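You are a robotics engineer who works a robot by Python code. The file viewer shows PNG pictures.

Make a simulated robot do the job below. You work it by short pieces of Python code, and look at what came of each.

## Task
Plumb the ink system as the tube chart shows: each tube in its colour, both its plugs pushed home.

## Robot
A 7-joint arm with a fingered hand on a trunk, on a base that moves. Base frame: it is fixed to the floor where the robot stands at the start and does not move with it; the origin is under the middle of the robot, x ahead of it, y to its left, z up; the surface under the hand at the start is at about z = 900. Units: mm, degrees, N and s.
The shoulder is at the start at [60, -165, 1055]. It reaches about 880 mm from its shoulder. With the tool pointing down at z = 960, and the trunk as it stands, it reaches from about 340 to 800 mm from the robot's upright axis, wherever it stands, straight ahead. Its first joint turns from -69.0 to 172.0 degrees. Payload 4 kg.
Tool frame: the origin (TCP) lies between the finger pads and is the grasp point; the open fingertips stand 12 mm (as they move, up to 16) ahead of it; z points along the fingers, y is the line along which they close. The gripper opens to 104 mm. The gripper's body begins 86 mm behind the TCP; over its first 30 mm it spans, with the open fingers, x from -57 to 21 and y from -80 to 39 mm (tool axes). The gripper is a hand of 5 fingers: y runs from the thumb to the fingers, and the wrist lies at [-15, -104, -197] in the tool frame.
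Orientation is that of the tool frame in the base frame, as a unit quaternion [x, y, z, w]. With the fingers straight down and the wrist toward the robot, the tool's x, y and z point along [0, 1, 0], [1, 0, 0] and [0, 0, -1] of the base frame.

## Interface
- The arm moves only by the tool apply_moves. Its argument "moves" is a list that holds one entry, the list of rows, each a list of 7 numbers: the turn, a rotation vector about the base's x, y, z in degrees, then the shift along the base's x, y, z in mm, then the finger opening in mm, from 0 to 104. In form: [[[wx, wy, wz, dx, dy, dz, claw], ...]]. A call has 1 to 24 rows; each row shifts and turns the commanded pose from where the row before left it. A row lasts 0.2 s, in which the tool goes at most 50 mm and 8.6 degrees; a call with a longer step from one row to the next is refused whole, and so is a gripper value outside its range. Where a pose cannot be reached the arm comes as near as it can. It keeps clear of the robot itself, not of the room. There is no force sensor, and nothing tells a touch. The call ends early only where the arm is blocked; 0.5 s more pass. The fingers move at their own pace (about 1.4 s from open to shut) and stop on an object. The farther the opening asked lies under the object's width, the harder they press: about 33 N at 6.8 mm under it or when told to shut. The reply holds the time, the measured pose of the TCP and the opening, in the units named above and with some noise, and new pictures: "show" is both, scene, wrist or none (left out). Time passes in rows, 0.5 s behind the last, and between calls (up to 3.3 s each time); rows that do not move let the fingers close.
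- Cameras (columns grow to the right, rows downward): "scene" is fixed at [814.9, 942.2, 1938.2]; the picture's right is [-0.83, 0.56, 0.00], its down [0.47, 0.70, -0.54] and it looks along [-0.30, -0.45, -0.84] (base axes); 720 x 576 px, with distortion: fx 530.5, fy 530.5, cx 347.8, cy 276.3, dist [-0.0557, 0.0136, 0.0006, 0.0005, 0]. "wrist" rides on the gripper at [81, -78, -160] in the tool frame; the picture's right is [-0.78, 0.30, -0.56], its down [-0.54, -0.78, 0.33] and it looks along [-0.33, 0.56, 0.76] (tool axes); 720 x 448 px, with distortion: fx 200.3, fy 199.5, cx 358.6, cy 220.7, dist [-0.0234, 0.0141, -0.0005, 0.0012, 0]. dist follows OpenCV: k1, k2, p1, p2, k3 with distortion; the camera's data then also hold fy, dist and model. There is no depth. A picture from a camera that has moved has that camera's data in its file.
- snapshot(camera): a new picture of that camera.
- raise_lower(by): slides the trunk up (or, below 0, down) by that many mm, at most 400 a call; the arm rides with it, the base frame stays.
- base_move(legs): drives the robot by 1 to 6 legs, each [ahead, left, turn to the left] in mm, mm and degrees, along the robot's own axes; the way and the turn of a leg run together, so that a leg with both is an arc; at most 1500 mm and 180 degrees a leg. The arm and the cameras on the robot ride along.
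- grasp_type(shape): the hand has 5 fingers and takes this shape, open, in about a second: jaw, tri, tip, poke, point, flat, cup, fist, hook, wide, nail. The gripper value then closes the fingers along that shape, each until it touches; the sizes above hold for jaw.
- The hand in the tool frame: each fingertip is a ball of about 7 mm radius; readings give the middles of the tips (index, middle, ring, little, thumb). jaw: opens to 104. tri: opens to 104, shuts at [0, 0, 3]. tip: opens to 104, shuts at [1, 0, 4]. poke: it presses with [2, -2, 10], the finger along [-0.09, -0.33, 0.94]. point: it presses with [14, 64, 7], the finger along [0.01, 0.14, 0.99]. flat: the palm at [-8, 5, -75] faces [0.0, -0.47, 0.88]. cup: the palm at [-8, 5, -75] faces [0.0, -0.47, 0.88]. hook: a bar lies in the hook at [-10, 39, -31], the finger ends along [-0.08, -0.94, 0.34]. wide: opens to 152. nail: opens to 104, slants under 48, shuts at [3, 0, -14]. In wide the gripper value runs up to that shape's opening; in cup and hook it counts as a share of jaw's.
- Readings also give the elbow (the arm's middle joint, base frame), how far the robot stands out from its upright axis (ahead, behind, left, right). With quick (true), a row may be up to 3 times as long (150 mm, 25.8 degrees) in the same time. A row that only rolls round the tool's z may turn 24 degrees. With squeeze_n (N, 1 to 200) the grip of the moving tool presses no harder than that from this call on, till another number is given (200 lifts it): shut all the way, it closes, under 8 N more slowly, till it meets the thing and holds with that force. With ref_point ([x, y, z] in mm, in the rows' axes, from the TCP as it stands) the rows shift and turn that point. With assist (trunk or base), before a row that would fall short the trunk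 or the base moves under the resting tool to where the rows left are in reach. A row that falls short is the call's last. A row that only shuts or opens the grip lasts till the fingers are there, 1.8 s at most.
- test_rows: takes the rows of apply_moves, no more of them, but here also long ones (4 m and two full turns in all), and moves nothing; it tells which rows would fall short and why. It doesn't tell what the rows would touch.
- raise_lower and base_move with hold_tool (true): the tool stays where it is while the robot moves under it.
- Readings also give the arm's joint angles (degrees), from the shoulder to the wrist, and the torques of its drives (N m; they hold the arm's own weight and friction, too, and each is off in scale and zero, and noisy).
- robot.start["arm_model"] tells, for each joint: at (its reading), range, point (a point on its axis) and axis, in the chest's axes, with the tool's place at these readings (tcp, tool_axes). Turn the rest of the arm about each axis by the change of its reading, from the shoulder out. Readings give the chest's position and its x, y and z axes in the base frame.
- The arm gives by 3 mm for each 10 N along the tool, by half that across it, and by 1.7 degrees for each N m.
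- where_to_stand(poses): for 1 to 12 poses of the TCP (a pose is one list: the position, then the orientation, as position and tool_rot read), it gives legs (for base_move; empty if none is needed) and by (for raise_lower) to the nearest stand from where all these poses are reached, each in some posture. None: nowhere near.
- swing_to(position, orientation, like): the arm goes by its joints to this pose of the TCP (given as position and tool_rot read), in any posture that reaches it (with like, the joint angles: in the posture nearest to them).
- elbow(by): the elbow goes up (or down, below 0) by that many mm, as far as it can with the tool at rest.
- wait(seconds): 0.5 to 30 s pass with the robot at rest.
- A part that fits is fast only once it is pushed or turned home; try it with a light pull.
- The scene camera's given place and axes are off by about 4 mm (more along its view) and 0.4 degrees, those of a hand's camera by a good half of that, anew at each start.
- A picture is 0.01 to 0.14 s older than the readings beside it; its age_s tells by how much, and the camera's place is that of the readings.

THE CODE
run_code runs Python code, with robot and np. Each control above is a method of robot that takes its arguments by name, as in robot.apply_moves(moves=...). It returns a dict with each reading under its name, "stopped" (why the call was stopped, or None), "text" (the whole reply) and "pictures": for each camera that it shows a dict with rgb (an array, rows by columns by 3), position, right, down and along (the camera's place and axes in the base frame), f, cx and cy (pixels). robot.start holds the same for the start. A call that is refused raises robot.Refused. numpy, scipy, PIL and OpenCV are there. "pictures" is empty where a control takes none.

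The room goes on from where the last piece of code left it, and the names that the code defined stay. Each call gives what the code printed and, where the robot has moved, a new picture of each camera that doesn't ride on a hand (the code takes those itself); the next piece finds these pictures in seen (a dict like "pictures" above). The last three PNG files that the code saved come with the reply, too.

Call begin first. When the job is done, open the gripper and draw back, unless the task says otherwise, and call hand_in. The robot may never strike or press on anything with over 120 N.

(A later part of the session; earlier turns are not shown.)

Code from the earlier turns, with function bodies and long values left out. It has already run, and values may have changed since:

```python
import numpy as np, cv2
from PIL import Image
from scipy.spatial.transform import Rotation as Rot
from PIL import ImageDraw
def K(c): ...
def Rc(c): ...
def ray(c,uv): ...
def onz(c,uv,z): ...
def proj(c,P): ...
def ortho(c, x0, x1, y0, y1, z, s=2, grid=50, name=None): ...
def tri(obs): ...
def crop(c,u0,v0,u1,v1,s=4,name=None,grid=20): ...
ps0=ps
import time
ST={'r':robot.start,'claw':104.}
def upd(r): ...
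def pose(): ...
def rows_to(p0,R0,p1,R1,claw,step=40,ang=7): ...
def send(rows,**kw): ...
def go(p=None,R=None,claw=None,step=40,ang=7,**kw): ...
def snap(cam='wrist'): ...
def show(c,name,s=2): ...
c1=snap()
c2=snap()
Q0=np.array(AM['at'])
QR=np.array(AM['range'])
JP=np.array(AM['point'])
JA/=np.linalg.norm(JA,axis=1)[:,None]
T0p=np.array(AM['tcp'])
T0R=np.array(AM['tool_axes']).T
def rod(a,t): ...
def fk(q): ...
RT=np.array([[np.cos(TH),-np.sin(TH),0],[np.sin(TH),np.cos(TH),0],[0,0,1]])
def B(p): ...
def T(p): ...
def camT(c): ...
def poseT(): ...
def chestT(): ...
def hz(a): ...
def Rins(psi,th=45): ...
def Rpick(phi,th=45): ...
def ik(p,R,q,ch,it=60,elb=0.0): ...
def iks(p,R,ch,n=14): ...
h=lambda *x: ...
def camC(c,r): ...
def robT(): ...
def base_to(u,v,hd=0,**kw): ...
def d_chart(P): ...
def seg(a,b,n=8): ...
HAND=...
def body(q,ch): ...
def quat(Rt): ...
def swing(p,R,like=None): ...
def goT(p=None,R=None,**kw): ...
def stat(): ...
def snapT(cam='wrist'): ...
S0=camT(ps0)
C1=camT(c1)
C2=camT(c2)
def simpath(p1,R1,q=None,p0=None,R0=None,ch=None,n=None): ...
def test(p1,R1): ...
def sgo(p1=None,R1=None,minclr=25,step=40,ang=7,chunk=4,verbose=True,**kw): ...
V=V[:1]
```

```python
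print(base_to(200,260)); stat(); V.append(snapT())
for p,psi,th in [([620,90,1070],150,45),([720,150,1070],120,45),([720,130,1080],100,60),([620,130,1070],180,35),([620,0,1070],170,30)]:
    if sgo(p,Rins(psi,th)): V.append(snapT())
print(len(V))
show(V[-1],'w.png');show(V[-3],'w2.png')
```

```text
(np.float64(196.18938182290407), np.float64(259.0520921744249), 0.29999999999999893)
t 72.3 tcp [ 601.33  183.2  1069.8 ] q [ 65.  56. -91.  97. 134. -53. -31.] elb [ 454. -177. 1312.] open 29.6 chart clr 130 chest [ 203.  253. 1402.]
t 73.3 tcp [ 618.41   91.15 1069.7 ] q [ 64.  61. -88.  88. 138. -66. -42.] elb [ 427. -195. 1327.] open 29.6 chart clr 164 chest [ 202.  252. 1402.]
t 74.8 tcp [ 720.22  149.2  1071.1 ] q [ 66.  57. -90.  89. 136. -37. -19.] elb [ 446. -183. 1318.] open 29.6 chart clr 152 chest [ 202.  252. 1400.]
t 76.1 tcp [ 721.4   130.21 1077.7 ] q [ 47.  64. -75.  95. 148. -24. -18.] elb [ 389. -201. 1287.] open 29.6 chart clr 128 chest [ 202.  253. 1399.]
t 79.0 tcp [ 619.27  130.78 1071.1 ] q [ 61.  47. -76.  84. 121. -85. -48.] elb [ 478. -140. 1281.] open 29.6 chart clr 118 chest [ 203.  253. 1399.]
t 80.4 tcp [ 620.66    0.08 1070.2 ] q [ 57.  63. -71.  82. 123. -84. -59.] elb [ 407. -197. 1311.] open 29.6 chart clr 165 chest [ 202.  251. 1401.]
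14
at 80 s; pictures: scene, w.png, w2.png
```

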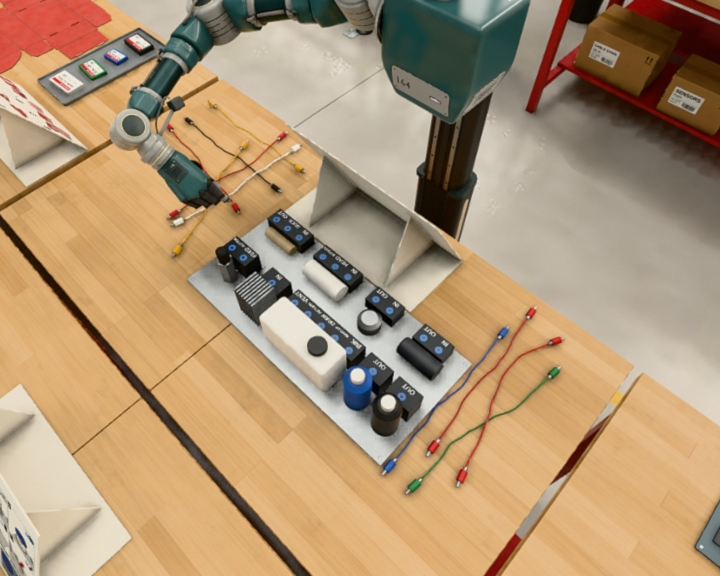

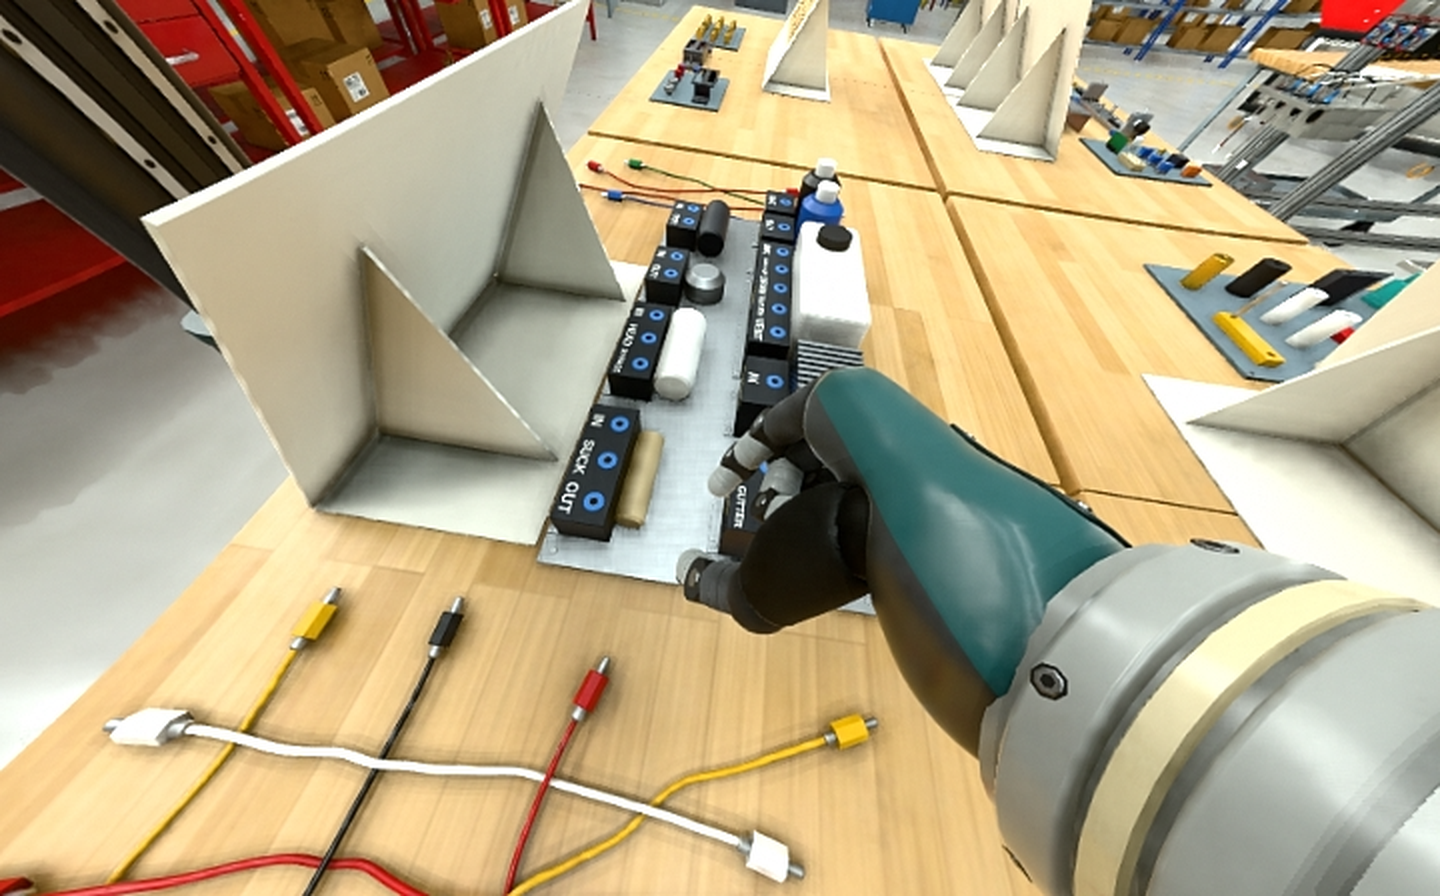

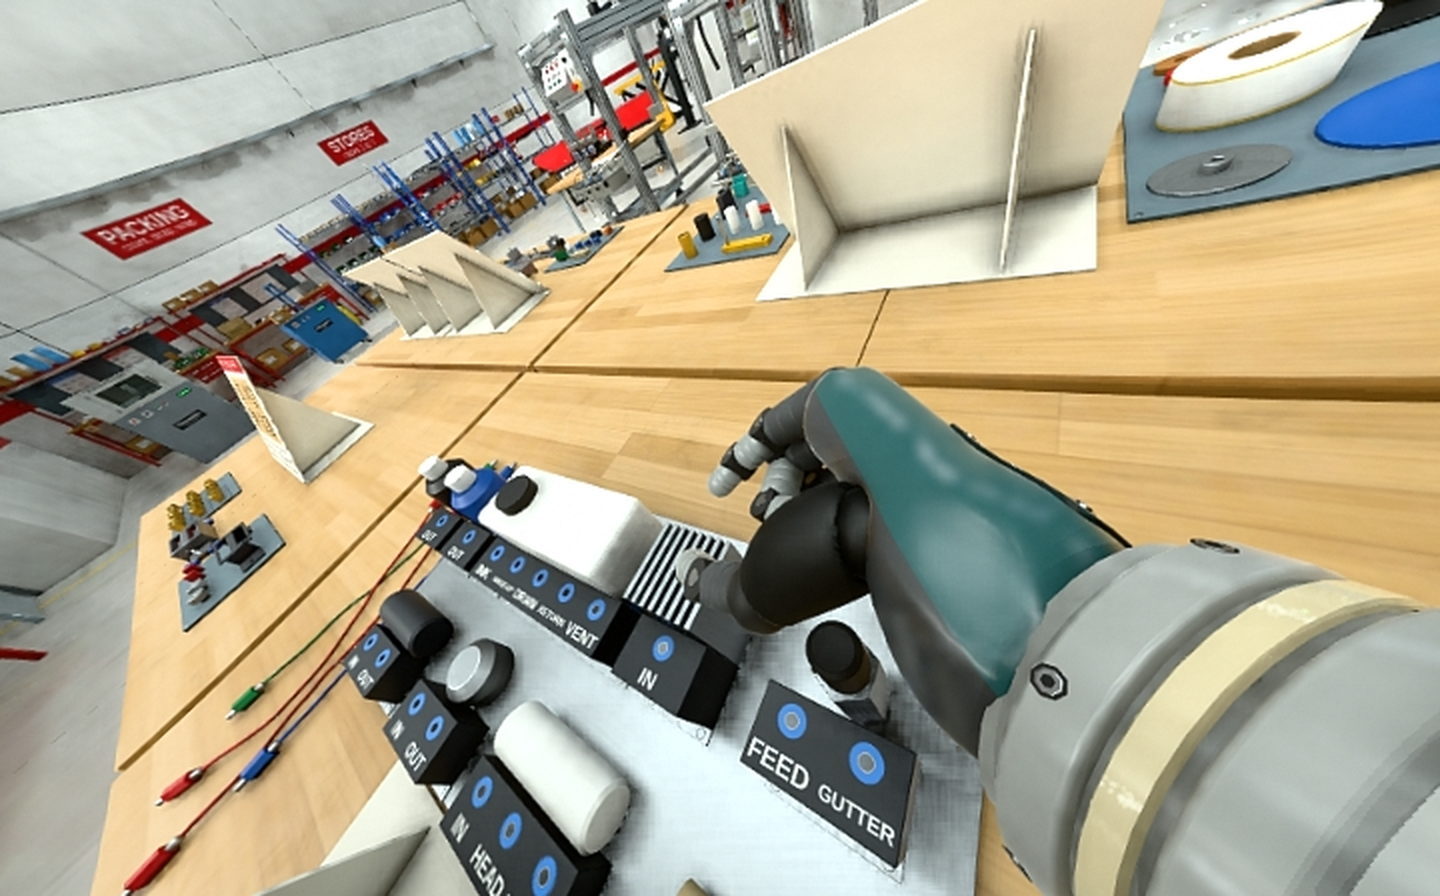

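```python
for i in range(4):
    c=snapT(); print(c['position'],c['along']*100,c['age_s'])
for i in range(3):
    r=upd(robot.wait(seconds=0.5)); c=snapT(); p,R=poseT(); print(p,r['tool_rot'],r['joint angles'],R.T@(c['position']-p))
names=['INK OUT','MK OUT','T INK','T MK','T DRAW','T RET','T VENT','COND IN','H FEED','H GUT','P IN','P OUT','D IN','D OUT','F IN','F HEAD','F BYP','V IN','V SUCK','V OUT']
px=[(803,793),(745,744),(698,701),(670,677),(643,653),(616,629),(590,606),(544,566),(487,515),(465,495),(877,700),(847,676),(779,621),(752,599),(696,553),(671,533),(646,513),(599,475),(576,457),(553,439)]
print(tri([(S0,h(487,515)),(V[11],h(791,720))]),tri([(S0,h(553,439)),(V[13],h(594,501))]),tri([(S0,h(877,700)),(V[5],h(569,731))]))
```

```text
[ 616.3   -77.67 1246.5 ] [  0.92  56.69 -82.38] 0.03
[ 616.3   -77.67 1246.5 ] [  0.92  56.69 -82.38] 0.03
[ 616.3   -77.67 1246.5 ] [  0.92  56.69 -82.38] 0.03
[ 616.3   -77.67 1246.5 ] [  0.92  56.69 -82.38] 0.03
[ 620.48   -0.29 1070.1 ] [-0.018, 0.966, -0.003, -0.259] [56.6, 62.8, -71.3, 82.2, 123.1, -84.1, -58.9] [  80.05  -76.48 -157.79]
[ 620.62   -0.11 1070.1 ] [-0.018, 0.966, -0.003, -0.259] [56.7, 62.8, -71.3, 82.2, 123.1, -84.1, -58.9] [  80.06  -76.58 -157.78]
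[ 620.62   -0.11 1070.1 ] [-0.018, 0.966, -0.003, -0.259] [56.7, 62.7, -71.3, 82.2, 123.1, -84.1, -58.9] [  80.05  -76.48 -157.79]
(array([662.59, 101.45, 953.1 ]), [array([ 0.3, -0.1]), array([ 0.4, -0.5])]) (array([525.76,  58.99, 931.84]), [array([ 0.5, -0.4]), array([0.9, 0.4])]) (array([518.16, 556.59, 913.74]), [array([ 0.6, -0.7]), array([ 1.4, -0.3])])
at 82 s; pictures: scene
```

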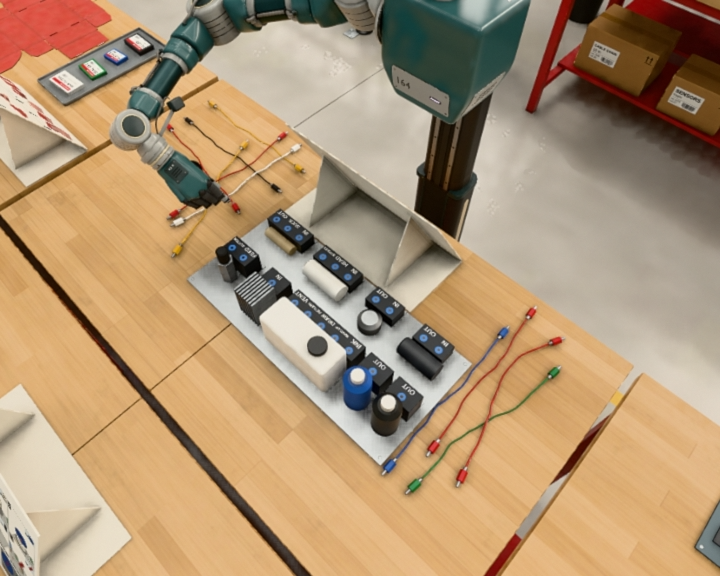

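```python
def rpose(c):
    r=c['r']; return T(r['position']),RT.T@Rot.from_quat(r['tool_rot']).as_matrix()
for c in V:
    p,R=rpose(c); print(R.T@(c['position']-p),Rot.from_matrix(R.T@Rc(c)).as_rotvec(degrees=True))
from scipy import ndimage as ndi
def patch(c,P,half=22,s=4):
    g=(np.arange(2*half*s)+.5)/s-half
    Q=np.stack(np.broadcast_arrays(P[0]-g[:,None],P[1]-g[None,:],np.float64(P[2])),-1)
    uv=np.clip(proj(c,Q),-1e4,1e4).astype(np.float32)
    return cv2.remap(c['rgb'],uv[...,0],uv[...,1],cv2.INTER_CUBIC),g
def find_ring(c,P,maxoff=12,dbg=False):
    uv=proj(c,P); H,W=c['rgb'].shape[:2]
    if (P-c['position'])@c['along']<30 or not(12<uv[0]<W-12 and 12<uv[1]<H-12): return None
    im,g=patch(c,P); f=im.astype(float); bl=f[...,2]-f[...,0]
    m=(bl>55)&(f[...,1]>f[...,0]+20)
    lab,n=ndi.label(m); best=None
    for i in range(1,n+1):
        mm=ndi.binary_fill_holes(lab==i); ar=mm.sum()/16
        if not 120<ar<420: continue
        cy,cx=ndi.center_of_mass(mm)
        off=np.array([-np.interp(cy,np.arange(len(g)),g),-np.interp(cx,np.arange(len(g)),g)])
        if np.hypot(*off)>maxoff: continue
        cs=cv2.findContours(mm.astype(np.uint8),cv2.RETR_EXTERNAL,cv2.CHAIN_APPROX_NONE)[0][0][:,0,:]
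        rr=np.hypot(cs[:,0]-cx,cs[:,1]-cy)/4
        if rr.std()>0.55: continue
        best=(proj(c,P+np.r_[off,0]),rr.mean(),off)
    return best
PORT=np.array([onz(S0,h(*q),953 if i<10 else 932) for i,q in enumerate(px)])
print(PORT)
def collect(views):
    O=[]
    for k,c in enumerate(views):
        for i in range(20):
            b=find_ring(c,PORT[i])
            if b: O.append((k,i,b[0],b[1]))
    return O
O=collect(V); print(len(O),np.bincount([o[1] for o in O]),np.bincount([o[0] for o in O]),np.median([o[3] for o in O]))
```

```text
[  79.79  -79.27 -157.98] [-38.69  38.44 143.5 ]
[  80.68  -78.05 -158.86] [-38.61  38.39 143.65]
[  80.12  -77.84 -157.98] [-38.59  38.46 143.6 ]
[  81.18  -78.26 -157.82] [-38.66  38.83 143.52]
[  81.14  -77.02 -160.41] [-38.55  38.58 143.71]
[  79.12  -76.9  -158.32] [-38.43  38.39 143.62]
[  79.21  -77.37 -158.99] [-38.48  38.46 143.53]
[  80.4   -78.41 -159.51] [-38.75  38.38 143.62]
[  81.09  -75.9  -158.46] [-38.59  38.48 143.63]
[  82.23  -77.4  -158.82] [-38.63  38.42 143.65]
[  80.09  -77.55 -156.78] [-38.76  38.51 143.57]
[  79.8   -78.34 -157.54] [-38.58  38.52 143.54]
[  81.19  -77.81 -159.59] [-38.6   38.59 143.5 ]
[  80.1   -76.67 -157.65] [-38.59  38.58 143.64]
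[[665.3  573.6  953.  ]
 [666.41 498.87 953.  ]
 [664.76 432.97 953.  ]
 [665.08 393.54 953.  ]
 [664.71 353.79 953.  ]
 [664.34 312.94 953.  ]
 [664.08 272.61 953.  ]
 [664.24 199.1  953.  ]
 [663.24 101.18 953.  ]
 [662.56  61.24 953.  ]
 [528.78 560.16 932.  ]
 [528.84 519.98 932.  ]
 [528.41 424.51 932.  ]
 [528.08 384.82 932.  ]
 [527.   298.83 932.  ]
 [527.03 259.38 932.  ]
 [527.05 218.93 932.  ]
 [526.69 139.56 932.  ]
 [527.13  99.9  932.  ]
 [527.57  59.23 932.  ]]
133 [ 7  6  4  6  5  6  7  6  4  4  9 10 10 11 10  9  8  4  4  3] [10 12 10 10  4  4  7 11 12  9 12 11 13  8] 9.112675250080093
at 82 s; pictures: none, as the robot has not moved
```

```python
from scipy.optimize import least_squares
def fixcam(c,x,y=None):
    R=Rc(c); d=dict(c)
    pos=c['position']+R@x[:3]; R=R@Rot.from_rotvec(x[3:6],degrees=True).as_matrix()
    if y is not None:
        pos=pos+y[:3]; R=Rot.from_rotvec(y[3:6],degrees=True).as_matrix()@R
    d['position']=pos; d['right'],d['down'],d['along']=R.T; return d
def ba(views,O,sp=None,sr=None):
    nv=len(views)
    def f(x):
        P=x[:60].reshape(20,3); m=x[60:66]; res=[]
        for k,c in enumerate(views):
            oo=[o for o in O if o[0]==k]
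            if not oo: continue
            cc=fixcam(c,m,x[66+6*k:72+6*k] if sp else None)
            res.append(((proj(cc,P[[o[1] for o in oo]])-np.array([o[2] for o in oo]))/0.25).ravel())
        res.append(m[:3]/3);res.append(m[3:]/.4)
        if sp:
            y=x[66:].reshape(nv,6); res.append((y[:,:3]/sp).ravel()); res.append((y[:,3:]/sr).ravel())
        return np.concatenate(res)
    x0=np.r_[PORT.ravel(),np.zeros(6+(6*nv if sp else 0))]
    s=least_squares(f,x0,loss='soft_l1'); r=s.fun[:2*len(O)]*.25
    print('rms px',r.std(),'max',abs(r).max(),'mount',s.x[60:66]); return s.x
x=ba(V,O)
x2=ba(V,O,0.8,0.12); print(x2[66:].reshape(-1,6)); print(np.c_[x[:60].reshape(20,3),x2[:60].reshape(20,3)])
```

```text
rms px 0.39165356423704195 max 1.4681446900770538 mount [-2.93  0.22  3.96  0.09  0.4  -0.09]
rms px 0.046823564050797926 max 0.1848031949572828 mount [-1.9  -1.39  2.56  0.09  0.22  0.04]
[[ 0.52 -0.28  0.13 -0.04 -0.09 -0.05]
 [ 0.18  0.31 -0.46  0.02 -0.03 -0.01]
 [ 0.4   0.36  0.34  0.09 -0.03 -0.03]
 [ 0.33 -0.03 -0.24 -0.03 -0.02  0.04]
 [-0.    0.01 -0.76 -0.02 -0.04  0.04]
 [ 0.25 -0.14  0.62 -0.01 -0.01 -0.02]
 [-0.79 -0.34 -0.17 -0.01  0.06 -0.08]
 [-0.63  0.17 -0.07  0.08  0.03 -0.06]
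 [-0.64 -0.37 -0.24 -0.06  0.03  0.08]
 [ 0.24 -0.17 -0.32 -0.04 -0.03  0.04]
 [ 0.02 -0.    0.57  0.03  0.03  0.05]
 [-0.11  0.07  0.79  0.04  0.05  0.03]
 [-0.24  0.6  -0.15  0.02  0.01 -0.01]
 [ 0.13 -0.09  0.14  0.   -0.01 -0.02]]
[[665.88 570.05 963.88 666.53 569.84 966.93]
 [665.45 495.02 963.86 666.1  495.12 966.69]
 [665.42 429.24 966.21 665.57 429.88 967.13]
 [665.48 389.43 965.12 665.29 389.86 967.17]
 [665.24 349.57 964.62 665.02 349.91 967.17]
 [664.17 309.56 964.73 664.75 309.85 967.3 ]
 [664.21 268.88 966.04 664.59 269.81 967.43]
 [663.9  196.2  966.1  664.07 196.96 967.59]
 [663.46  99.65 968.41 663.59 100.06 968.67]
 [663.15  60.18 968.58 663.33  60.21 968.78]
 [529.24 555.91 939.99 529.63 556.08 942.7 ]
 [529.29 515.73 940.6  529.5  515.98 942.99]
 [528.99 420.53 940.3  529.   420.85 943.42]
 [528.88 380.3  940.68 528.73 380.82 943.4 ]
 [528.72 294.63 942.08 528.23 295.88 943.57]
 [528.49 254.92 941.82 528.   255.85 943.7 ]
 [528.31 215.22 941.8  527.83 215.96 943.79]
 [527.23 136.4  941.   527.51 135.89 944.79]
 [526.97  96.31 941.09 527.26  96.01 944.9 ]
 [527.57  55.54 943.68 527.08  56.28 945.06]]
at 82 s; pictures: none, as the robot has not moved
```

```python
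PORT=x2[:60].reshape(20,3).copy(); MOUNT=x2[60:66].copy()
def tile(ims,name,cols=3):
    w=max(i.size[0] for i in ims);hh=max(i.size[1] for i in ims);rows=(len(ims)+cols-1)//cols
    im=Image.new('RGB',(w*cols,hh*rows))
    for k,i in enumerate(ims): im.paste(i,((k%cols)*w,(k//cols)*hh))
    im.save(name)
def cc(c,u,v,hw=30,s=8,grid=10):
    H,W=c['rgb'].shape[:2]
    u0=int(np.clip(u-hw,0,W-2*hw));v0=int(np.clip(v-hw,0,H-2*hw))
    return crop(c,u0,v0,u0+2*hw,v0+2*hw,s,grid=grid)
c=V[13]
tile([cc(c,75,363),cc(c,385,425),cc(c,158,310),cc(c,296,345),cc(c,425,365),cc(V[11],430,382)],'a.png')
ortho(fixcam(V[13],MOUNT),280,850,-250,60,907,s=2.5,name='o.png')
```

```text
at 82 s; pictures: a.png, o.png
```

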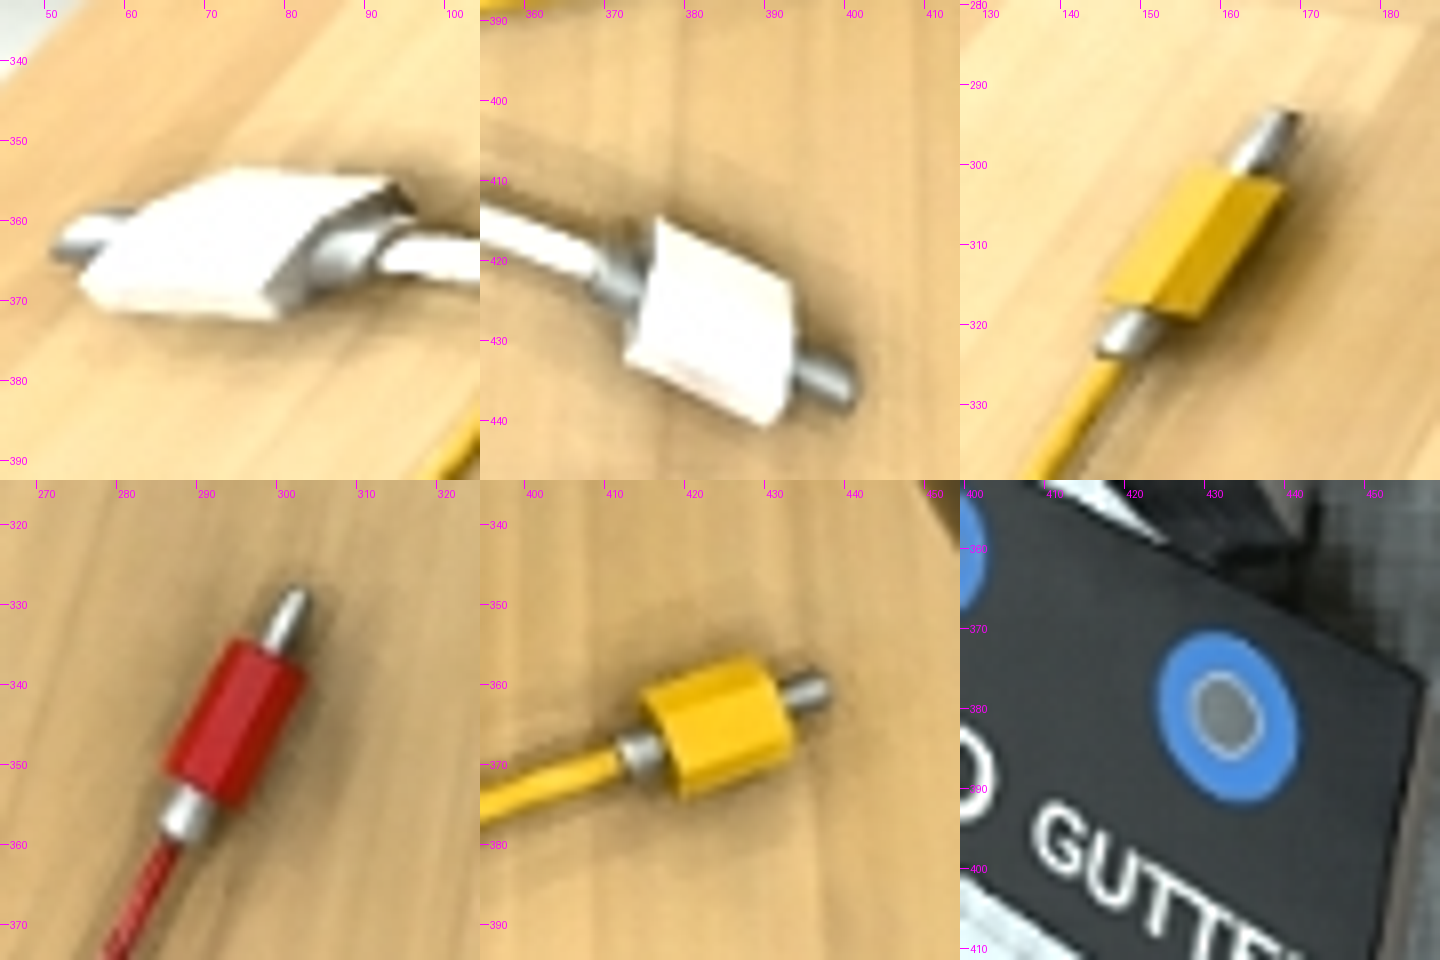

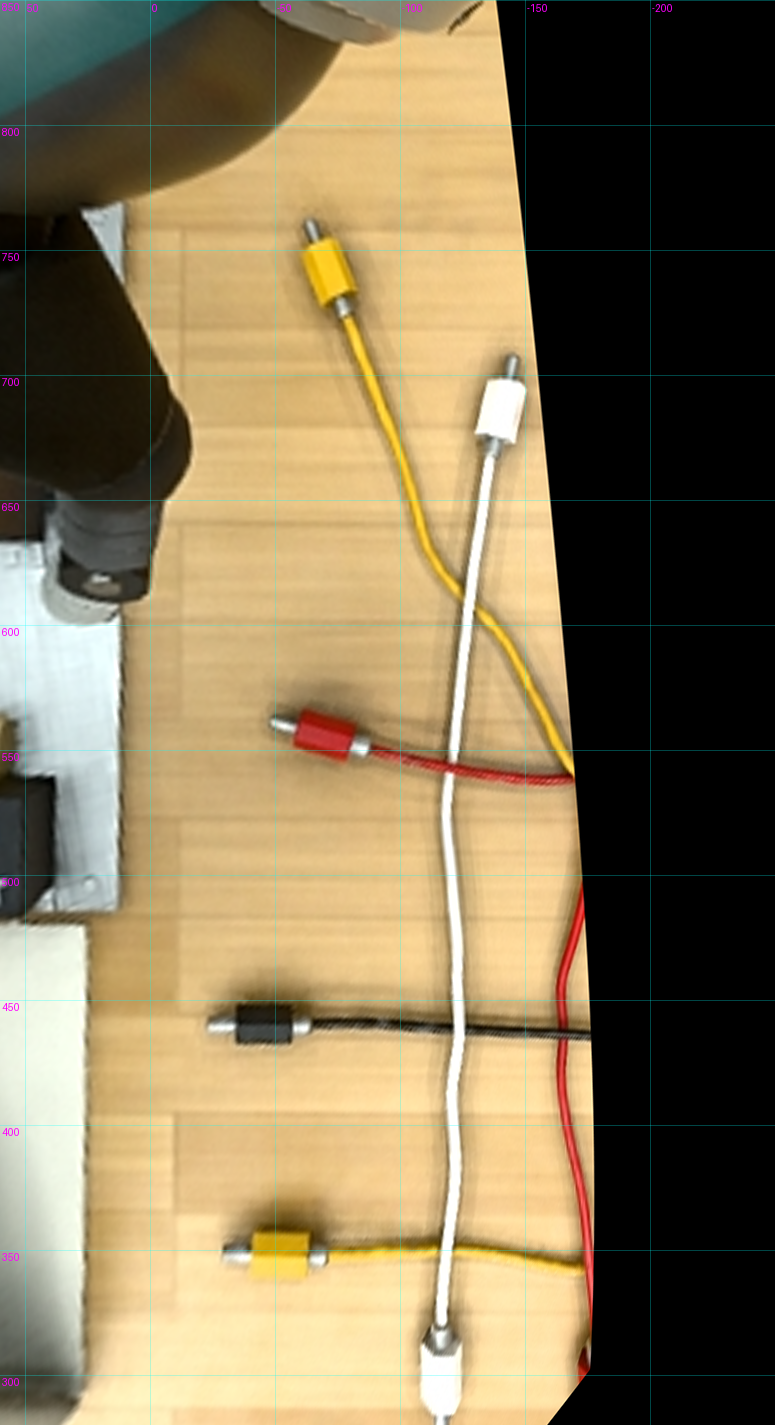

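```python
VC=[fixcam(c,MOUNT,x2[66+6*k:72+6*k]) for k,c in enumerate(V)]
# scene camera calibration from ports
Os=[(i,find_ring(S0,PORT[i]-[0,0,12])) for i in range(20)]
def ring_px(c,uv,r=5):
    u,v=int(round(uv[0])),int(round(uv[1])); f=c['rgb'][v-r:v+r+1,u-r:u+r+1].astype(float)
    w=np.clip(f[...,2]-f[...,0]-25,0,None); yy,xx=np.mgrid[-r:r+1,-r:r+1]; w*=(xx**2+yy**2<=r*r+2)
    return np.array([u+(w*xx).sum()/w.sum(),v+(w*yy).sum()/w.sum()])
good=[0,1,2,8,9]+list(range(10,20))
su=np.array([ring_px(S0,h(*px[i]),6) for i in good])
def f(x): return np.r_[((proj(fixcam(S0,x),PORT[good])-su)/.3).ravel(),x[:3]/5,x[3:]/.4]
s=least_squares(f,np.zeros(6),loss='soft_l1'); SM=s.x; print(SM,(s.fun[:-6]*.3).reshape(-1,2).T)
SC=fixcam(S0,SM)
v=VC
print('tank corner near-left top',tri([(v[2],h(633,493)),(v[13],h(799,226))]))
print('tank cap',tri([(v[2],h(688,508)),(v[13],h(835,235)),(SC,h(634,690))]))
print('ink cap',tri([(v[2],h(607,372)),(v[7],h(782,290)),(SC,h(775,802))]))
print('mk cap',tri([(v[2],h(631,419)),(v[7],h(811,334)),(SC,h(715,748)),(v[5],h(899,775))]))
print('head',tri([(v[11],h(835,645)),(SC,h(444,500))]))
print('board corner',tri([(v[13],h(538,561)),(v[12],proj(v[12],onz(v[13],h(538,561),906)))]))
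print('gusset',tri([(v[13],h(622,299)),(v[7],h(588,618))]),tri([(v[13],h(541,101)),(v[7],h(277,524))]))
print('chart top',tri([(v[13],h(144,219)),(fixcam(C1,MOUNT),h(731,385))]),tri([(SC,h(921,523)),(v[7],h(302,296))]))
print('table corner',tri([(v[7],h(893,224)),(v[5],h(948,331))]),tri([(v[5],h(372,487)),(SC,h(1265,735))]))
print('blue plug',tri([(v[5],h(420,680)),(v[7],h(518,418)),(SC,h(1006,665))]))
print('yellow plug',tri([(v[13],h(316,620)),(SC,h(598,337))]),tri([(v[13],h(848,730)),(SC,h(352,502))]))
ims=[ortho(v[3],470,800,150,650,z,s=1.6) for z in (1000,)]+[ortho(v[10],470,800,-20,480,1000,s=1.6),ortho(SC,470,800,150,650,1000,s=1.6),ortho(SC,470,800,-20,480,1000,s=1.6)]
tile(ims,'o.png',2)
```

```text
[-0.01 -2.19 -3.79  0.28 -0.11  0.22] [[-0.33  2.04 -0.41  0.17 -0.06 -0.05  0.17  0.05  0.07  0.09  0.08  0.01 -0.07 -0.09 -0.19]
 [ 0.24 -1.39  0.07 -0.27  0.06 -0.07  0.   -0.03  0.16 -0.    0.27 -0.03 -0.14  0.01  0.07]]
tank corner near-left top (array([682.6 , 447.49, 992.91]), [array([-1.3,  0.2]), array([0.7, 0.4])])
tank cap (array([ 716.75,  393.75, 1016.3 ]), [array([-0.3,  0.3]), array([ 0.1, -0.1]), array([-0.1,  0.2])])
ink cap (array([ 711.18,  567.84, 1025.91]), [array([-0.5, -0.1]), array([0.1, 0.2]), array([-0.3,  0.2])])
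mk cap (array([ 710.49,  494.35, 1026.1 ]), [array([-0.5, -0.3]), array([-0.7,  0.4]), array([-0.1,  0.6]), array([2. , 1.8])])
head (array([ 699.32,   79.78, 1012.86]), [array([-1.3,  1.3]), array([-0.8,  0.2])])
board corner (array([487.33,  13.13, 906.  ]), [array([ 0., -0.]), array([ 0., -0.])])
gusset (array([470.  , 359.03, 908.47]), [array([0.5, 0.2]), array([-0.9,  0.1])]) (array([ 412.74,  361.96, 1108.3 ]), [array([-0.3, -0.5]), array([1.3, 0.2])])
chart top (array([ 439.13,   26.98, 1166.73]), [array([ 2.2, -0.3]), array([0.4, 0.4])]) (array([ 423.9 ,  498.54, 1136.84]), [array([  3.1, -12.5]), array([28.9,  3.4])])
table corner (array([999.92, 870.2 , 901.25]), [array([-0.5,  0.4]), array([ 0.8, -0.4])]) (array([253.13, 876.43, 899.33]), [array([ 1.7, -0.4]), array([ 0.3, -1.5])])
blue plug (array([384.39, 626.54, 909.51]), [array([ 0. , -0.2]), array([0., 0.]), array([-0. , -0.1])])
yellow plug (array([351.95, -52.53, 911.5 ]), [array([-0.7, -0. ]), array([-0.1,  0.3])]) (array([741.81, -72.53, 908.23]), [array([1.1, 1. ]), array([0.8, 0. ])])
at 82 s; pictures: o.png
```

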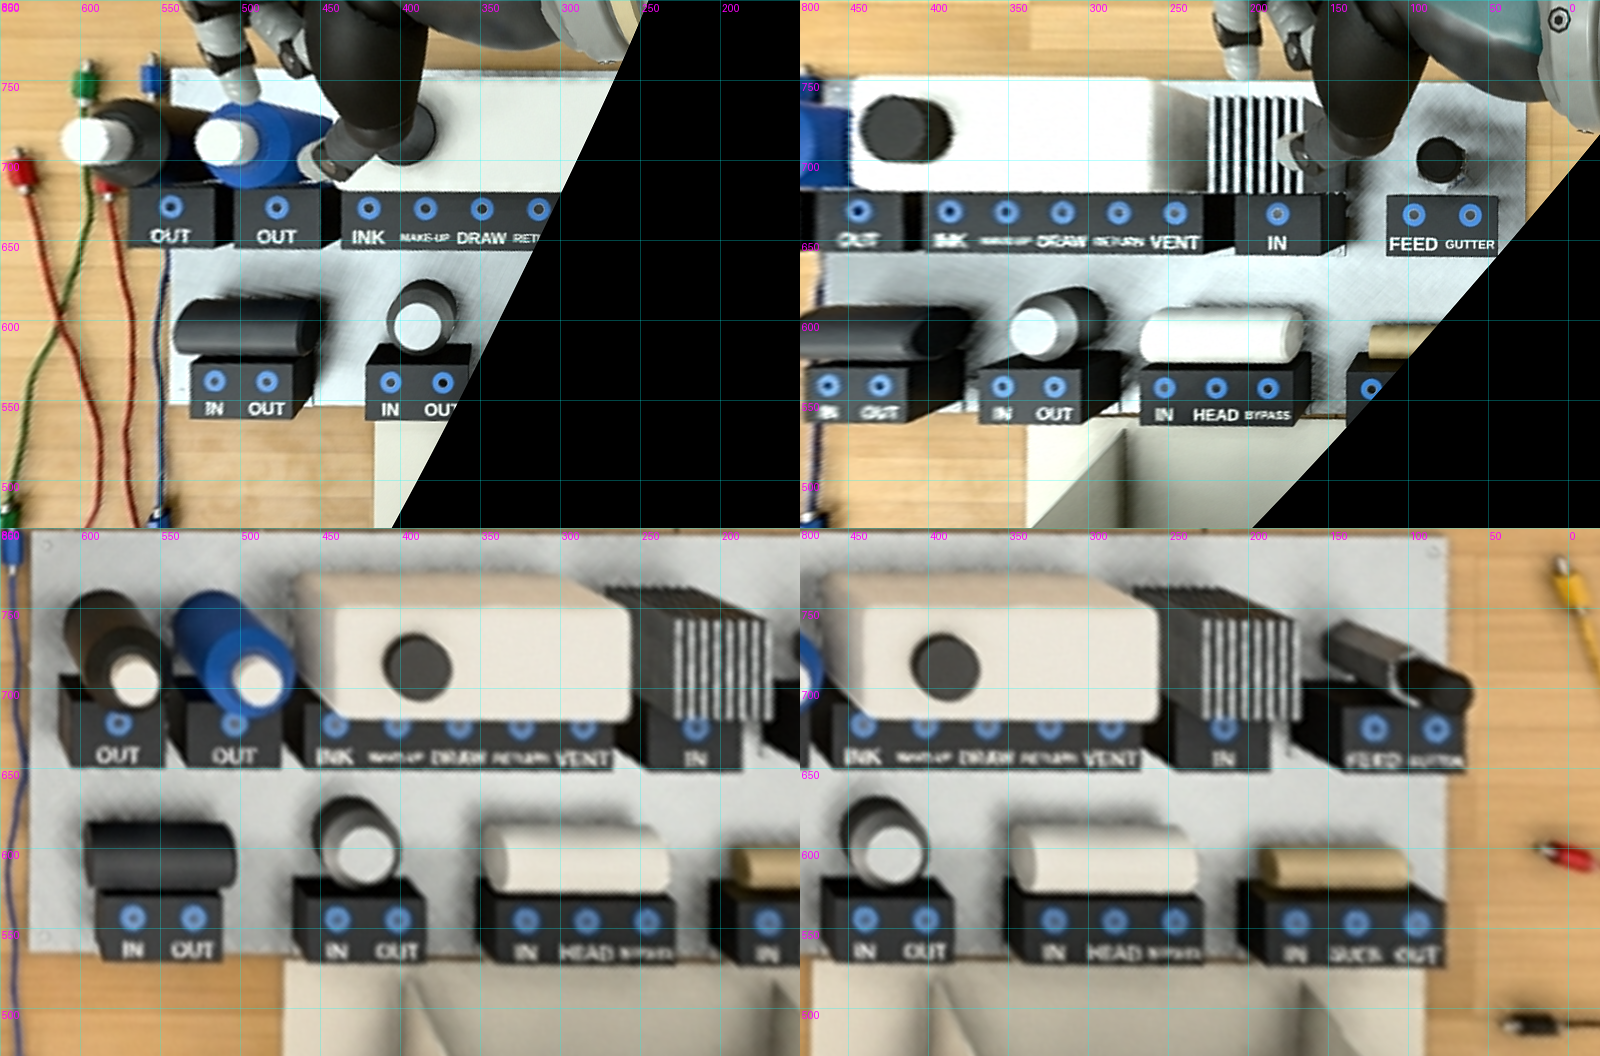

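```python
def overlay(c,pts,rad,box,s=4,col=(0,255,0)):
    im=crop(c,*box,s=s); d=ImageDraw.Draw(im)
    for p,r in zip(pts,rad):
        dist=(p-c['position'])@c['along']
        if dist<20: continue
        uv=(proj(c,p)-box[:2]+.5)*s; rr=r/dist*c['f']*s
        d.ellipse([uv[0]-rr,uv[1]-rr,uv[0]+rr,uv[1]+rr],outline=col)
    return im
go(claw=15); send([[0,0,0,0,0,0,15]])
sc=fixcam(snapT('scene'),SM); w=fixcam(snapT(),MOUNT)
pts,rad=body(ST['r']['joint angles'],chestT())
overlay(sc,pts,rad,(90,0,330,230),5).save('a.png')
p,R=poseT()
print(ST['r']['fingertips'])
ft=np.array(ST['r']['fingertips'])
overlay(w,np.vstack([ft@R.T+p,HAND[2:14,:3]@R.T+p]),[7]*5+list(HAND[2:14,3]),(320,170,470,330),6).save('b.png')
```

```text
[[0.2, 14.9, 4.6], [-9.0, -3.9, -47.8], [-25.2, -6.8, -55.5], [-36.6, -8.0, -62.2], [0.2, -14.0, 3.0]]
at 84 s; pictures: scene, a.png, b.png
```

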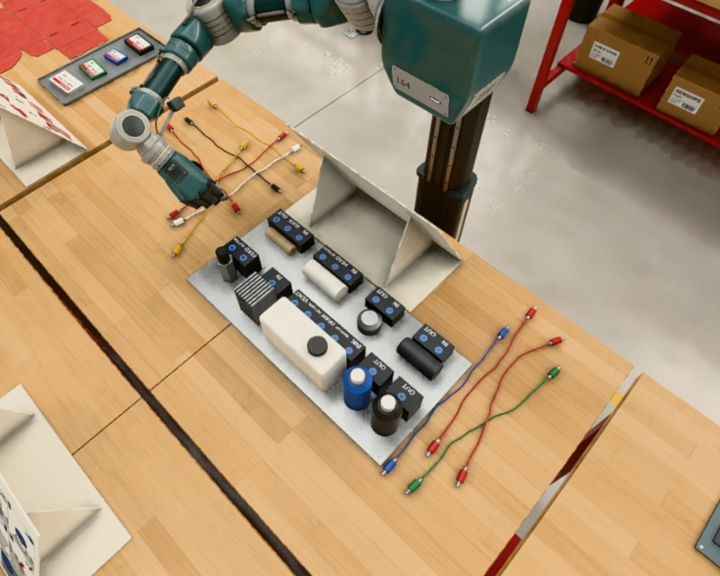

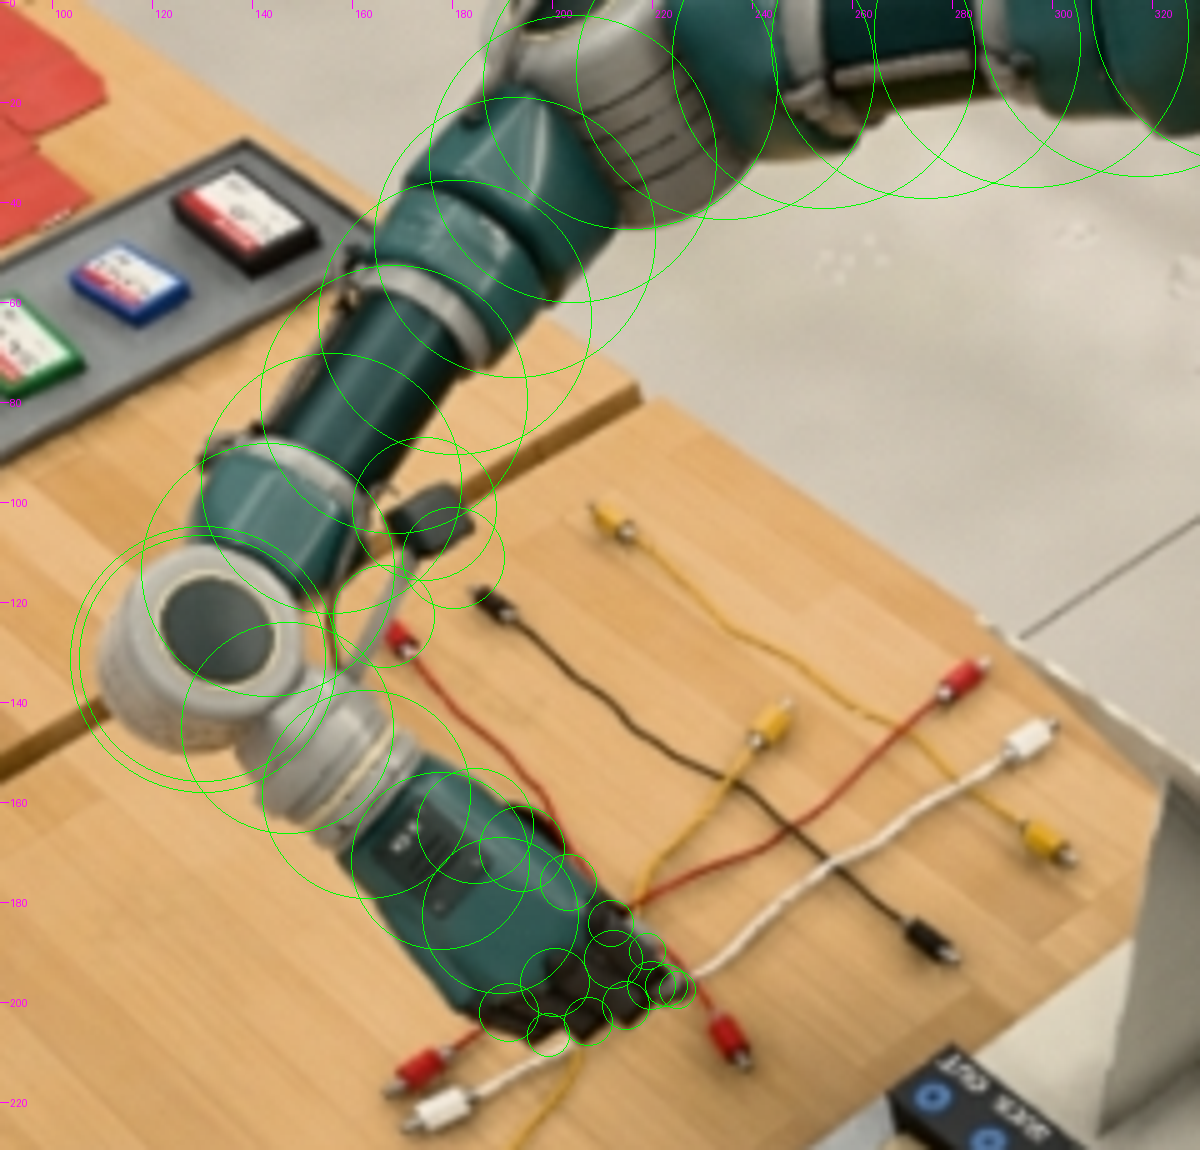

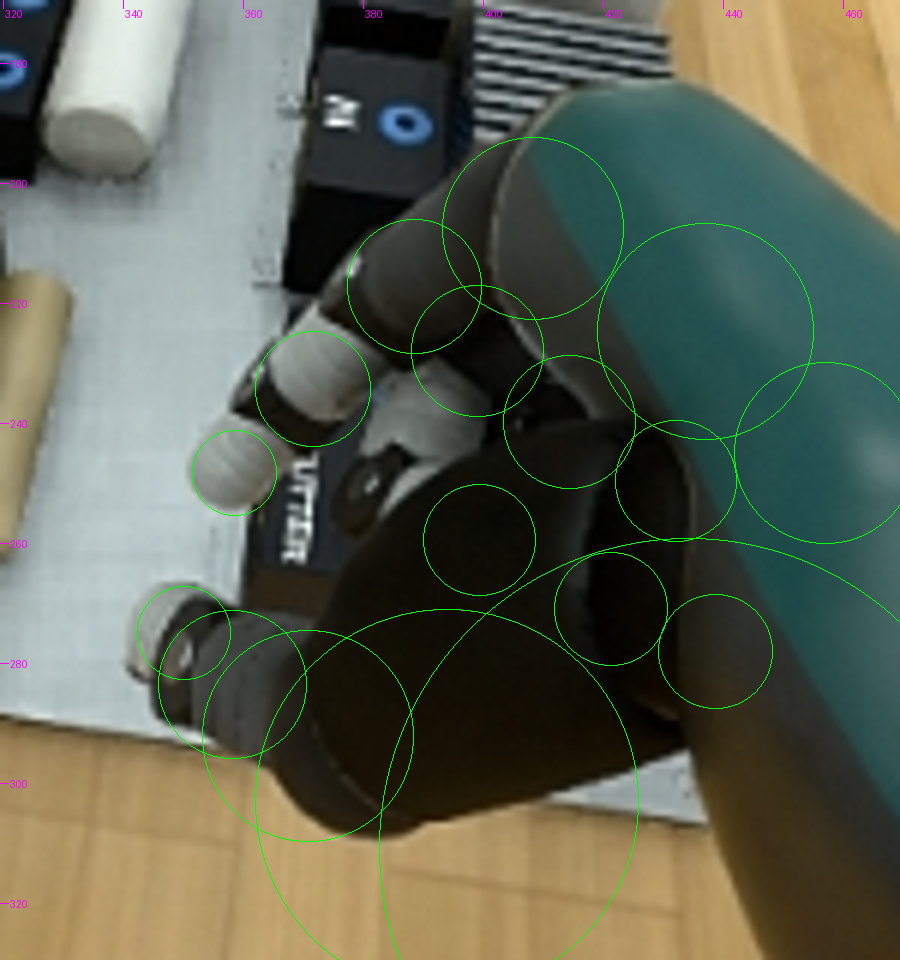

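```python
def rodv(a,t):
    t=np.asarray(t)[...,None,None]; Kx=np.array([[0,-a[2],a[1]],[a[2],0,-a[0]],[-a[1],a[0],0]])
    return np.eye(3)+np.sin(t)*Kx+(1-np.cos(t))*(Kx@Kx)
def sp1(a,u,v):
    u=u-(u@a)[...,None]*a; v=v-(v@a)[...,None]*a
    return np.arctan2(np.cross(u,v)@a,(u*v).sum(-1))
def dec3(R,a1,a2,a3,sgn):
    q=R@a3; c12=a1@a2; cr=np.cross(a1,a2)
    al=(c12*(a2@a3)-q@a1)/(c12**2-1); be=(c12*(q@a1)-a2@a3)/(c12**2-1)
    g2=(1-al**2-be**2-2*al*be*c12)/(cr@cr); g=sgn*np.sqrt(np.maximum(g2,0))
    z=al[:,None]*a1+be[:,None]*a2+g[:,None]*cr
    t2=sp1(a2,np.broadcast_to(a3,z.shape),z); t1=sp1(a1,z,q)
    R3=np.swapaxes(rodv(a1,t1)@rodv(a2,t2),1,2)@R
    n=np.cross(a3,[0.3,0.5,0.8]); t3=sp1(a3,np.broadcast_to(n,z.shape),R3@n)
    return np.stack([t1,t2,t3],1)
SH=JP[1];EL=JP[3];WR=JP[5]; WT=T0R.T@(WR-T0p)
_q4=np.linspace(12,144,400); _w=(rodv(JA[3],np.radians(_q4-Q0[3]))@(WR-EL))+EL-SH; _d=np.linalg.norm(_w,axis=1)
_i=np.argmax(_d); _q4=_q4[_i:];_d=_d[_i:]
SW=np.radians(np.arange(0,360,6.))
def aik(p,R,ch):
    cp,cR=ch; p=cR.T@(np.array(p,float)-cp);R=cR.T@R
    w=p+R@WT-SH; d=np.linalg.norm(w)
    if d>_d[0] or d<_d[-1]: return np.zeros((0,7)),np.zeros((0,3))
    q4=np.interp(-d,-_d,_q4); R4=rod(JA[3],np.radians(q4-Q0[3])); w0=R4@(WR-EL)+EL-SH
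    ax=np.cross(w0,w); R0=rod(ax/np.linalg.norm(ax),np.arctan2(np.linalg.norm(ax),w0@w))
    Rs=rodv(w/d,SW)@R0; Rw=np.swapaxes(Rs@R4,1,2)@(R@T0R.T)
    E=(Rs@(EL-SH)+SH)@cR.T+cp
    Q=[];EE=[]
    for s1 in(1,-1):
        a=dec3(Rs,JA[0],JA[1],JA[2],s1)
        for s2 in(1,-1):
            b=dec3(Rw,JA[4],JA[5],JA[6],s2)
            q=np.degrees(np.c_[a,np.zeros(len(a)),b])+Q0; q[:,3]=q4; q=(q+180)%360-180
            ok=np.all((q>QR[:,0])&(q<QR[:,1]),1); Q.append(q[ok]);EE.append(E[ok])
    return np.vstack(Q),np.vstack(EE)
def margin(Q): return np.minimum(Q-QR[:,0],QR[:,1]-Q).min(-1)
BOX=np.array([[255,1000,-503,880,900],[487,775,13,612,906],[637,679,545,596,967],[637,679,469,521,967],[637,679,244,456,967],[637,679,171,223,967],[637,679,34,126,967],[680,752,255,447,1003],[680,740,168,228,992],
[501,543,490,582,943.5],[501,543,355,447,943.5],[501,543,190,322,943.5],[501,543,30,162,943.5],[545,590,485,590,948],[545,585,200,310,944],[545,570,55,140,932],[290,480,24,446,905]],float)
CYL=np.array([[717,394,20,1016],[711,568,27,1000],[711,495,27,1000],[711,568,13,1026],[711,495,13,1026],[699,80,14,1013],[570,400,22,955]],float)
def d_gus(P):
    a=np.array([470,908.]);b=np.array([412,1108.]);q=P[...,[0,2]]-a;d=b-a;t=np.clip(q@d/(d@d),0,1)
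    dd=np.linalg.norm(q-t[...,None]*d,axis=-1); ins=(q@np.array([200,58.])<0)&(P[...,2]<1108)&(P[...,0]>290); dd=np.where(ins,0,dd)
    return np.hypot(dd,np.minimum(abs(P[...,1]-360),abs(P[...,1]-108)))-3
def d_board(P):
    P=np.asarray(P)[...,None,:]
    q=np.stack([np.maximum(BOX[:,0]-P[...,0],P[...,0]-BOX[:,1]),np.maximum(BOX[:,2]-P[...,1],P[...,1]-BOX[:,3]),P[...,2]-BOX[:,4]],-1)
    d1=(np.linalg.norm(np.maximum(q,0),axis=-1)+np.minimum(q.max(-1),0)).min(-1)
    q=np.stack([np.hypot(P[...,0]-CYL[:,0],P[...,1]-CYL[:,1])-CYL[:,2],P[...,2]-CYL[:,3]],-1)
    d2=(np.linalg.norm(np.maximum(q,0),axis=-1)+np.minimum(q.max(-1),0)).min(-1)
    return np.minimum(d1,d2)
def d_ch(P):
    sh=P.shape[:-1]; P=P.reshape(-1,3); return np.minimum(d_chart(P),d_gus(P)).reshape(sh)
HAND=np.array([[0,14.5,4,7],[0,-14.5,3,7],[1,24,-11,8],[3,36,-32,9],[4,34,-62,13],[-12,33,-35,9],[-10,10,-32,8],[-28,28,-42,9],[-43,24,-50,8],[-40,4,-50,7],[-43,22,-74,12],[-20,28,-70,14],[0,-22,-12,9],[2,-30,-35,11],[0,-34,-60,15],[-3,-38,-85,21],[-15,0,-90,30],[-15,-25,-110,34],[-15,-55,-135,36],[-15,-80,-165,36],[-15,-104,-197,50],[81,-78,-160,10],[86,-87,-172,19],[45,-80,-165,10]],float)
def handclr(p,R):
    P=HAND[:,:3]@R.T+p; return (d_board(P)-HAND[:,3]),(d_ch(P)-HAND[:,3])
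def armclr(p,R,E,ch):
    S=ch[0]+ch[1]@SH; W=p+R@WT; t=np.linspace(0,1,8)[None,:,None]
    P=np.concatenate([S+(E[:,None]-S)*t,E[:,None]+(W-E[:,None])*t],1)
    rad=np.r_[55,55,55,50,50,55,58,62,62,52,48,42,40,42,44,48]
    return (np.minimum(d_ch(P),P[...,2]-1030)-rad).min(1)
def chest(u,v,z,hd=0): return np.array([u,v,z],float),Rot.from_euler('z',hd,degrees=True).as_matrix()
def best(p,R,ch):
    Q,E=aik(p,R,ch)
    if not len(Q): return -99,None,None,None
    m=margin(Q);c=armclr(np.array(p,float),R,E,ch); sc=np.minimum(m,c/2)+0.01*m+0.01*c; k=np.argmax(sc)
    return sc[k],Q[k],E[k],c[k]
def RinsB(psi,th=50): return Rpick(psi,90-th)
def RpickB(phi,th=50): return Rins(phi,90-th)
Q,E=aik(*poseT(),chestT()); k=np.argmin(np.abs(Q-ST['r']['joint angles']).max(1)); print(Q[k],ST['r']['joint angles'])
def search(p,R,vs=range(-100,561,80),zs=(1250,1330,1410),hds=(0,),us=(210,)):
    out=[]
    for u in us:
      for v in vs:
        for z in zs:
            for hd in hds:
                s,q,e,c=best(p,R,chest(u,v,z,hd))
                if q is not None: out.append((s,u,v,z,hd,q,e,c))
    out.sort(key=lambda t:-t[0]); return out
t0=time.time()
for i in (0,4,9,10,14,19):
    p=PORT[i]+[0,0,13]
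    for nm,F in (('A',lambda a:Rins(a,45)),('B',lambda a:RinsB(a,50))):
        s=''
        for psi in range(-180,180,15):
            R=F(psi); b,c=handclr(p,R)
            if b.min()>0 and c.min()>10:
                o=search(p,R)
                if o and o[0][0]>3: s+=f' [{psi}: b{b.min():.0f} s{o[0][0]:.0f} v{o[0][2]} z{o[0][3]}]'
        print(names[i],nm,s)
print(time.time()-t0)
```

```text
[ 57.23  62.68 -71.98  81.87 123.43 -84.07 -59.05] [56.7, 62.8, -71.3, 82.2, 123.1, -84.1, -58.9]
INK OUT A  [-45: b0 s6 v540 z1250] [-30: b3 s8 v540 z1250] [-15: b3 s10 v540 z1410] [0: b3 s13 v540 z1250] [15: b3 s16 v540 z1250] [30: b2 s16 v540 z1250]
INK OUT B  [-30: b3 s21 v460 z1330] [-15: b3 s20 v380 z1250] [0: b3 s21 v460 z1410] [15: b3 s21 v380 z1410] [30: b3 s21 v380 z1410]
T DRAW A  [-15: b2 s16 v380 z1250] [0: b3 s16 v380 z1250] [15: b1 s12 v300 z1250]
T DRAW B  [-15: b1 s14 v220 z1410] [0: b4 s21 v220 z1410] [15: b2 s21 v220 z1410]
H GUT A  [-45: b3 s17 v540 z1410] [-30: b5 s17 v460 z1410] [-15: b5 s17 v380 z1410] [0: b5 s17 v540 z1250] [15: b5 s11 v540 z1250] [30: b5 s7 v540 z1250] [45: b5 s8 v-20 z1410] [60: b5 s17 v-20 z1410] [75: b5 s17 v460 z1410] [90: b5 s17 v380 z1410] [105: b1 s17 v300 z1410]
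H GUT B  [-150: b3 s22 v540 z1410] [-45: b3 s8 v60 z1410] [-30: b5 s8 v-20 z1410] [-15: b5 s15 v-100 z1410] [0: b5 s22 v380 z1410] [15: b5 s22 v460 z1410] [30: b5 s22 v380 z1410] [45: b5 s22 v300 z1410] [60: b5 s22 v140 z1410] [75: b5 s22 v-20 z1330] [90: b5 s22 v-20 z1330] [105: b3 s22 v-20 z1330]
P IN A  [-180: b2 s4 v540 z1410] [-165: b2 s4 v540 z1410] [-150: b2 s4 v540 z1330] [-135: b2 s4 v540 z1330] [-30: b1 s3 v540 z1330] [-15: b2 s3 v540 z1410] [0: b2 s3 v540 z1410] [15: b2 s4 v540 z1410] [30: b0 s4 v540 z1410] [135: b2 s4 v380 z1410] [150: b2 s4 v460 z1410] [165: b2 s4 v460 z1410]
P IN B  [-180: b3 s8 v540 z1330] [-165: b3 s8 v540 z1330] [-150: b3 s8 v540 z1330] [-135: b2 s6 v540 z1330] [-30: b0 s8 v540 z1410]
F IN A  [-180: b3 s4 v220 z1330] [-165: b3 s4 v300 z1410] [-150: b3 s4 v220 z1250] [-135: b3 s4 v300 z1330] [-120: b3 s4 v300 z1410] [-105: b3 s4 v540 z1410] [-90: b3 s4 v460 z1410] [-75: b3 s4 v380 z1250] [120: b3 s4 v60 z1410] [135: b3 s4 v140 z1410] [150: b3 s4 v540 z1410] [165: b3 s4 v220 z1410]
F IN B  [-150: b4 s9 v380 z1250] [-135: b4 s9 v380 z1250] [-120: b4 s9 v380 z1250] [60: b4 s9 v140 z1410] [75: b4 s9 v140 z1410] [90: b4 s9 v220 z1410] [105: b4 s9 v220 z1330]
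V OUT A  [-180: b5 s5 v-20 z1330] [-165: b5 s5 v60 z1410] [-150: b5 s5 v60 z1330] [-135: b5 s5 v60 z1330] [-120: b5 s5 v60 z1410] [-105: b5 s5 v300 z1410] [-90: b5 s5 v540 z1410] [-75: b5 s5 v540 z1410] [105: b5 s5 v460 z1410] [120: b5 s5 v380 z1410] [135: b5 s5 v300 z1410] [150: b5 s5 v300 z1410] [165: b5 s5 v-20 z1410]
V OUT B  [-180: b5 s10 v540 z1410] [-150: b5 s10 v540 z1410] [-135: b5 s10 v540 z1410] [-120: b5 s9 v140 z1250] [0: b5 s10 v540 z1330] [15: b5 s10 v460 z1410] [30: b5 s10 v380 z1410] [45: b5 s10 v380 z1410] [60: b5 s10 v300 z1410] [75: b5 s10 v220 z1410] [90: b5 s10 v-20 z1410] [105: b5 s10 v-20 z1330] [120: b5 s10 v-20 z1250] [135: b5 s10 v-20 z1330] [150: b5 s10 v540 z1410]
8.657496929168701
at 84 s; pictures: none, as the robot has not moved
```

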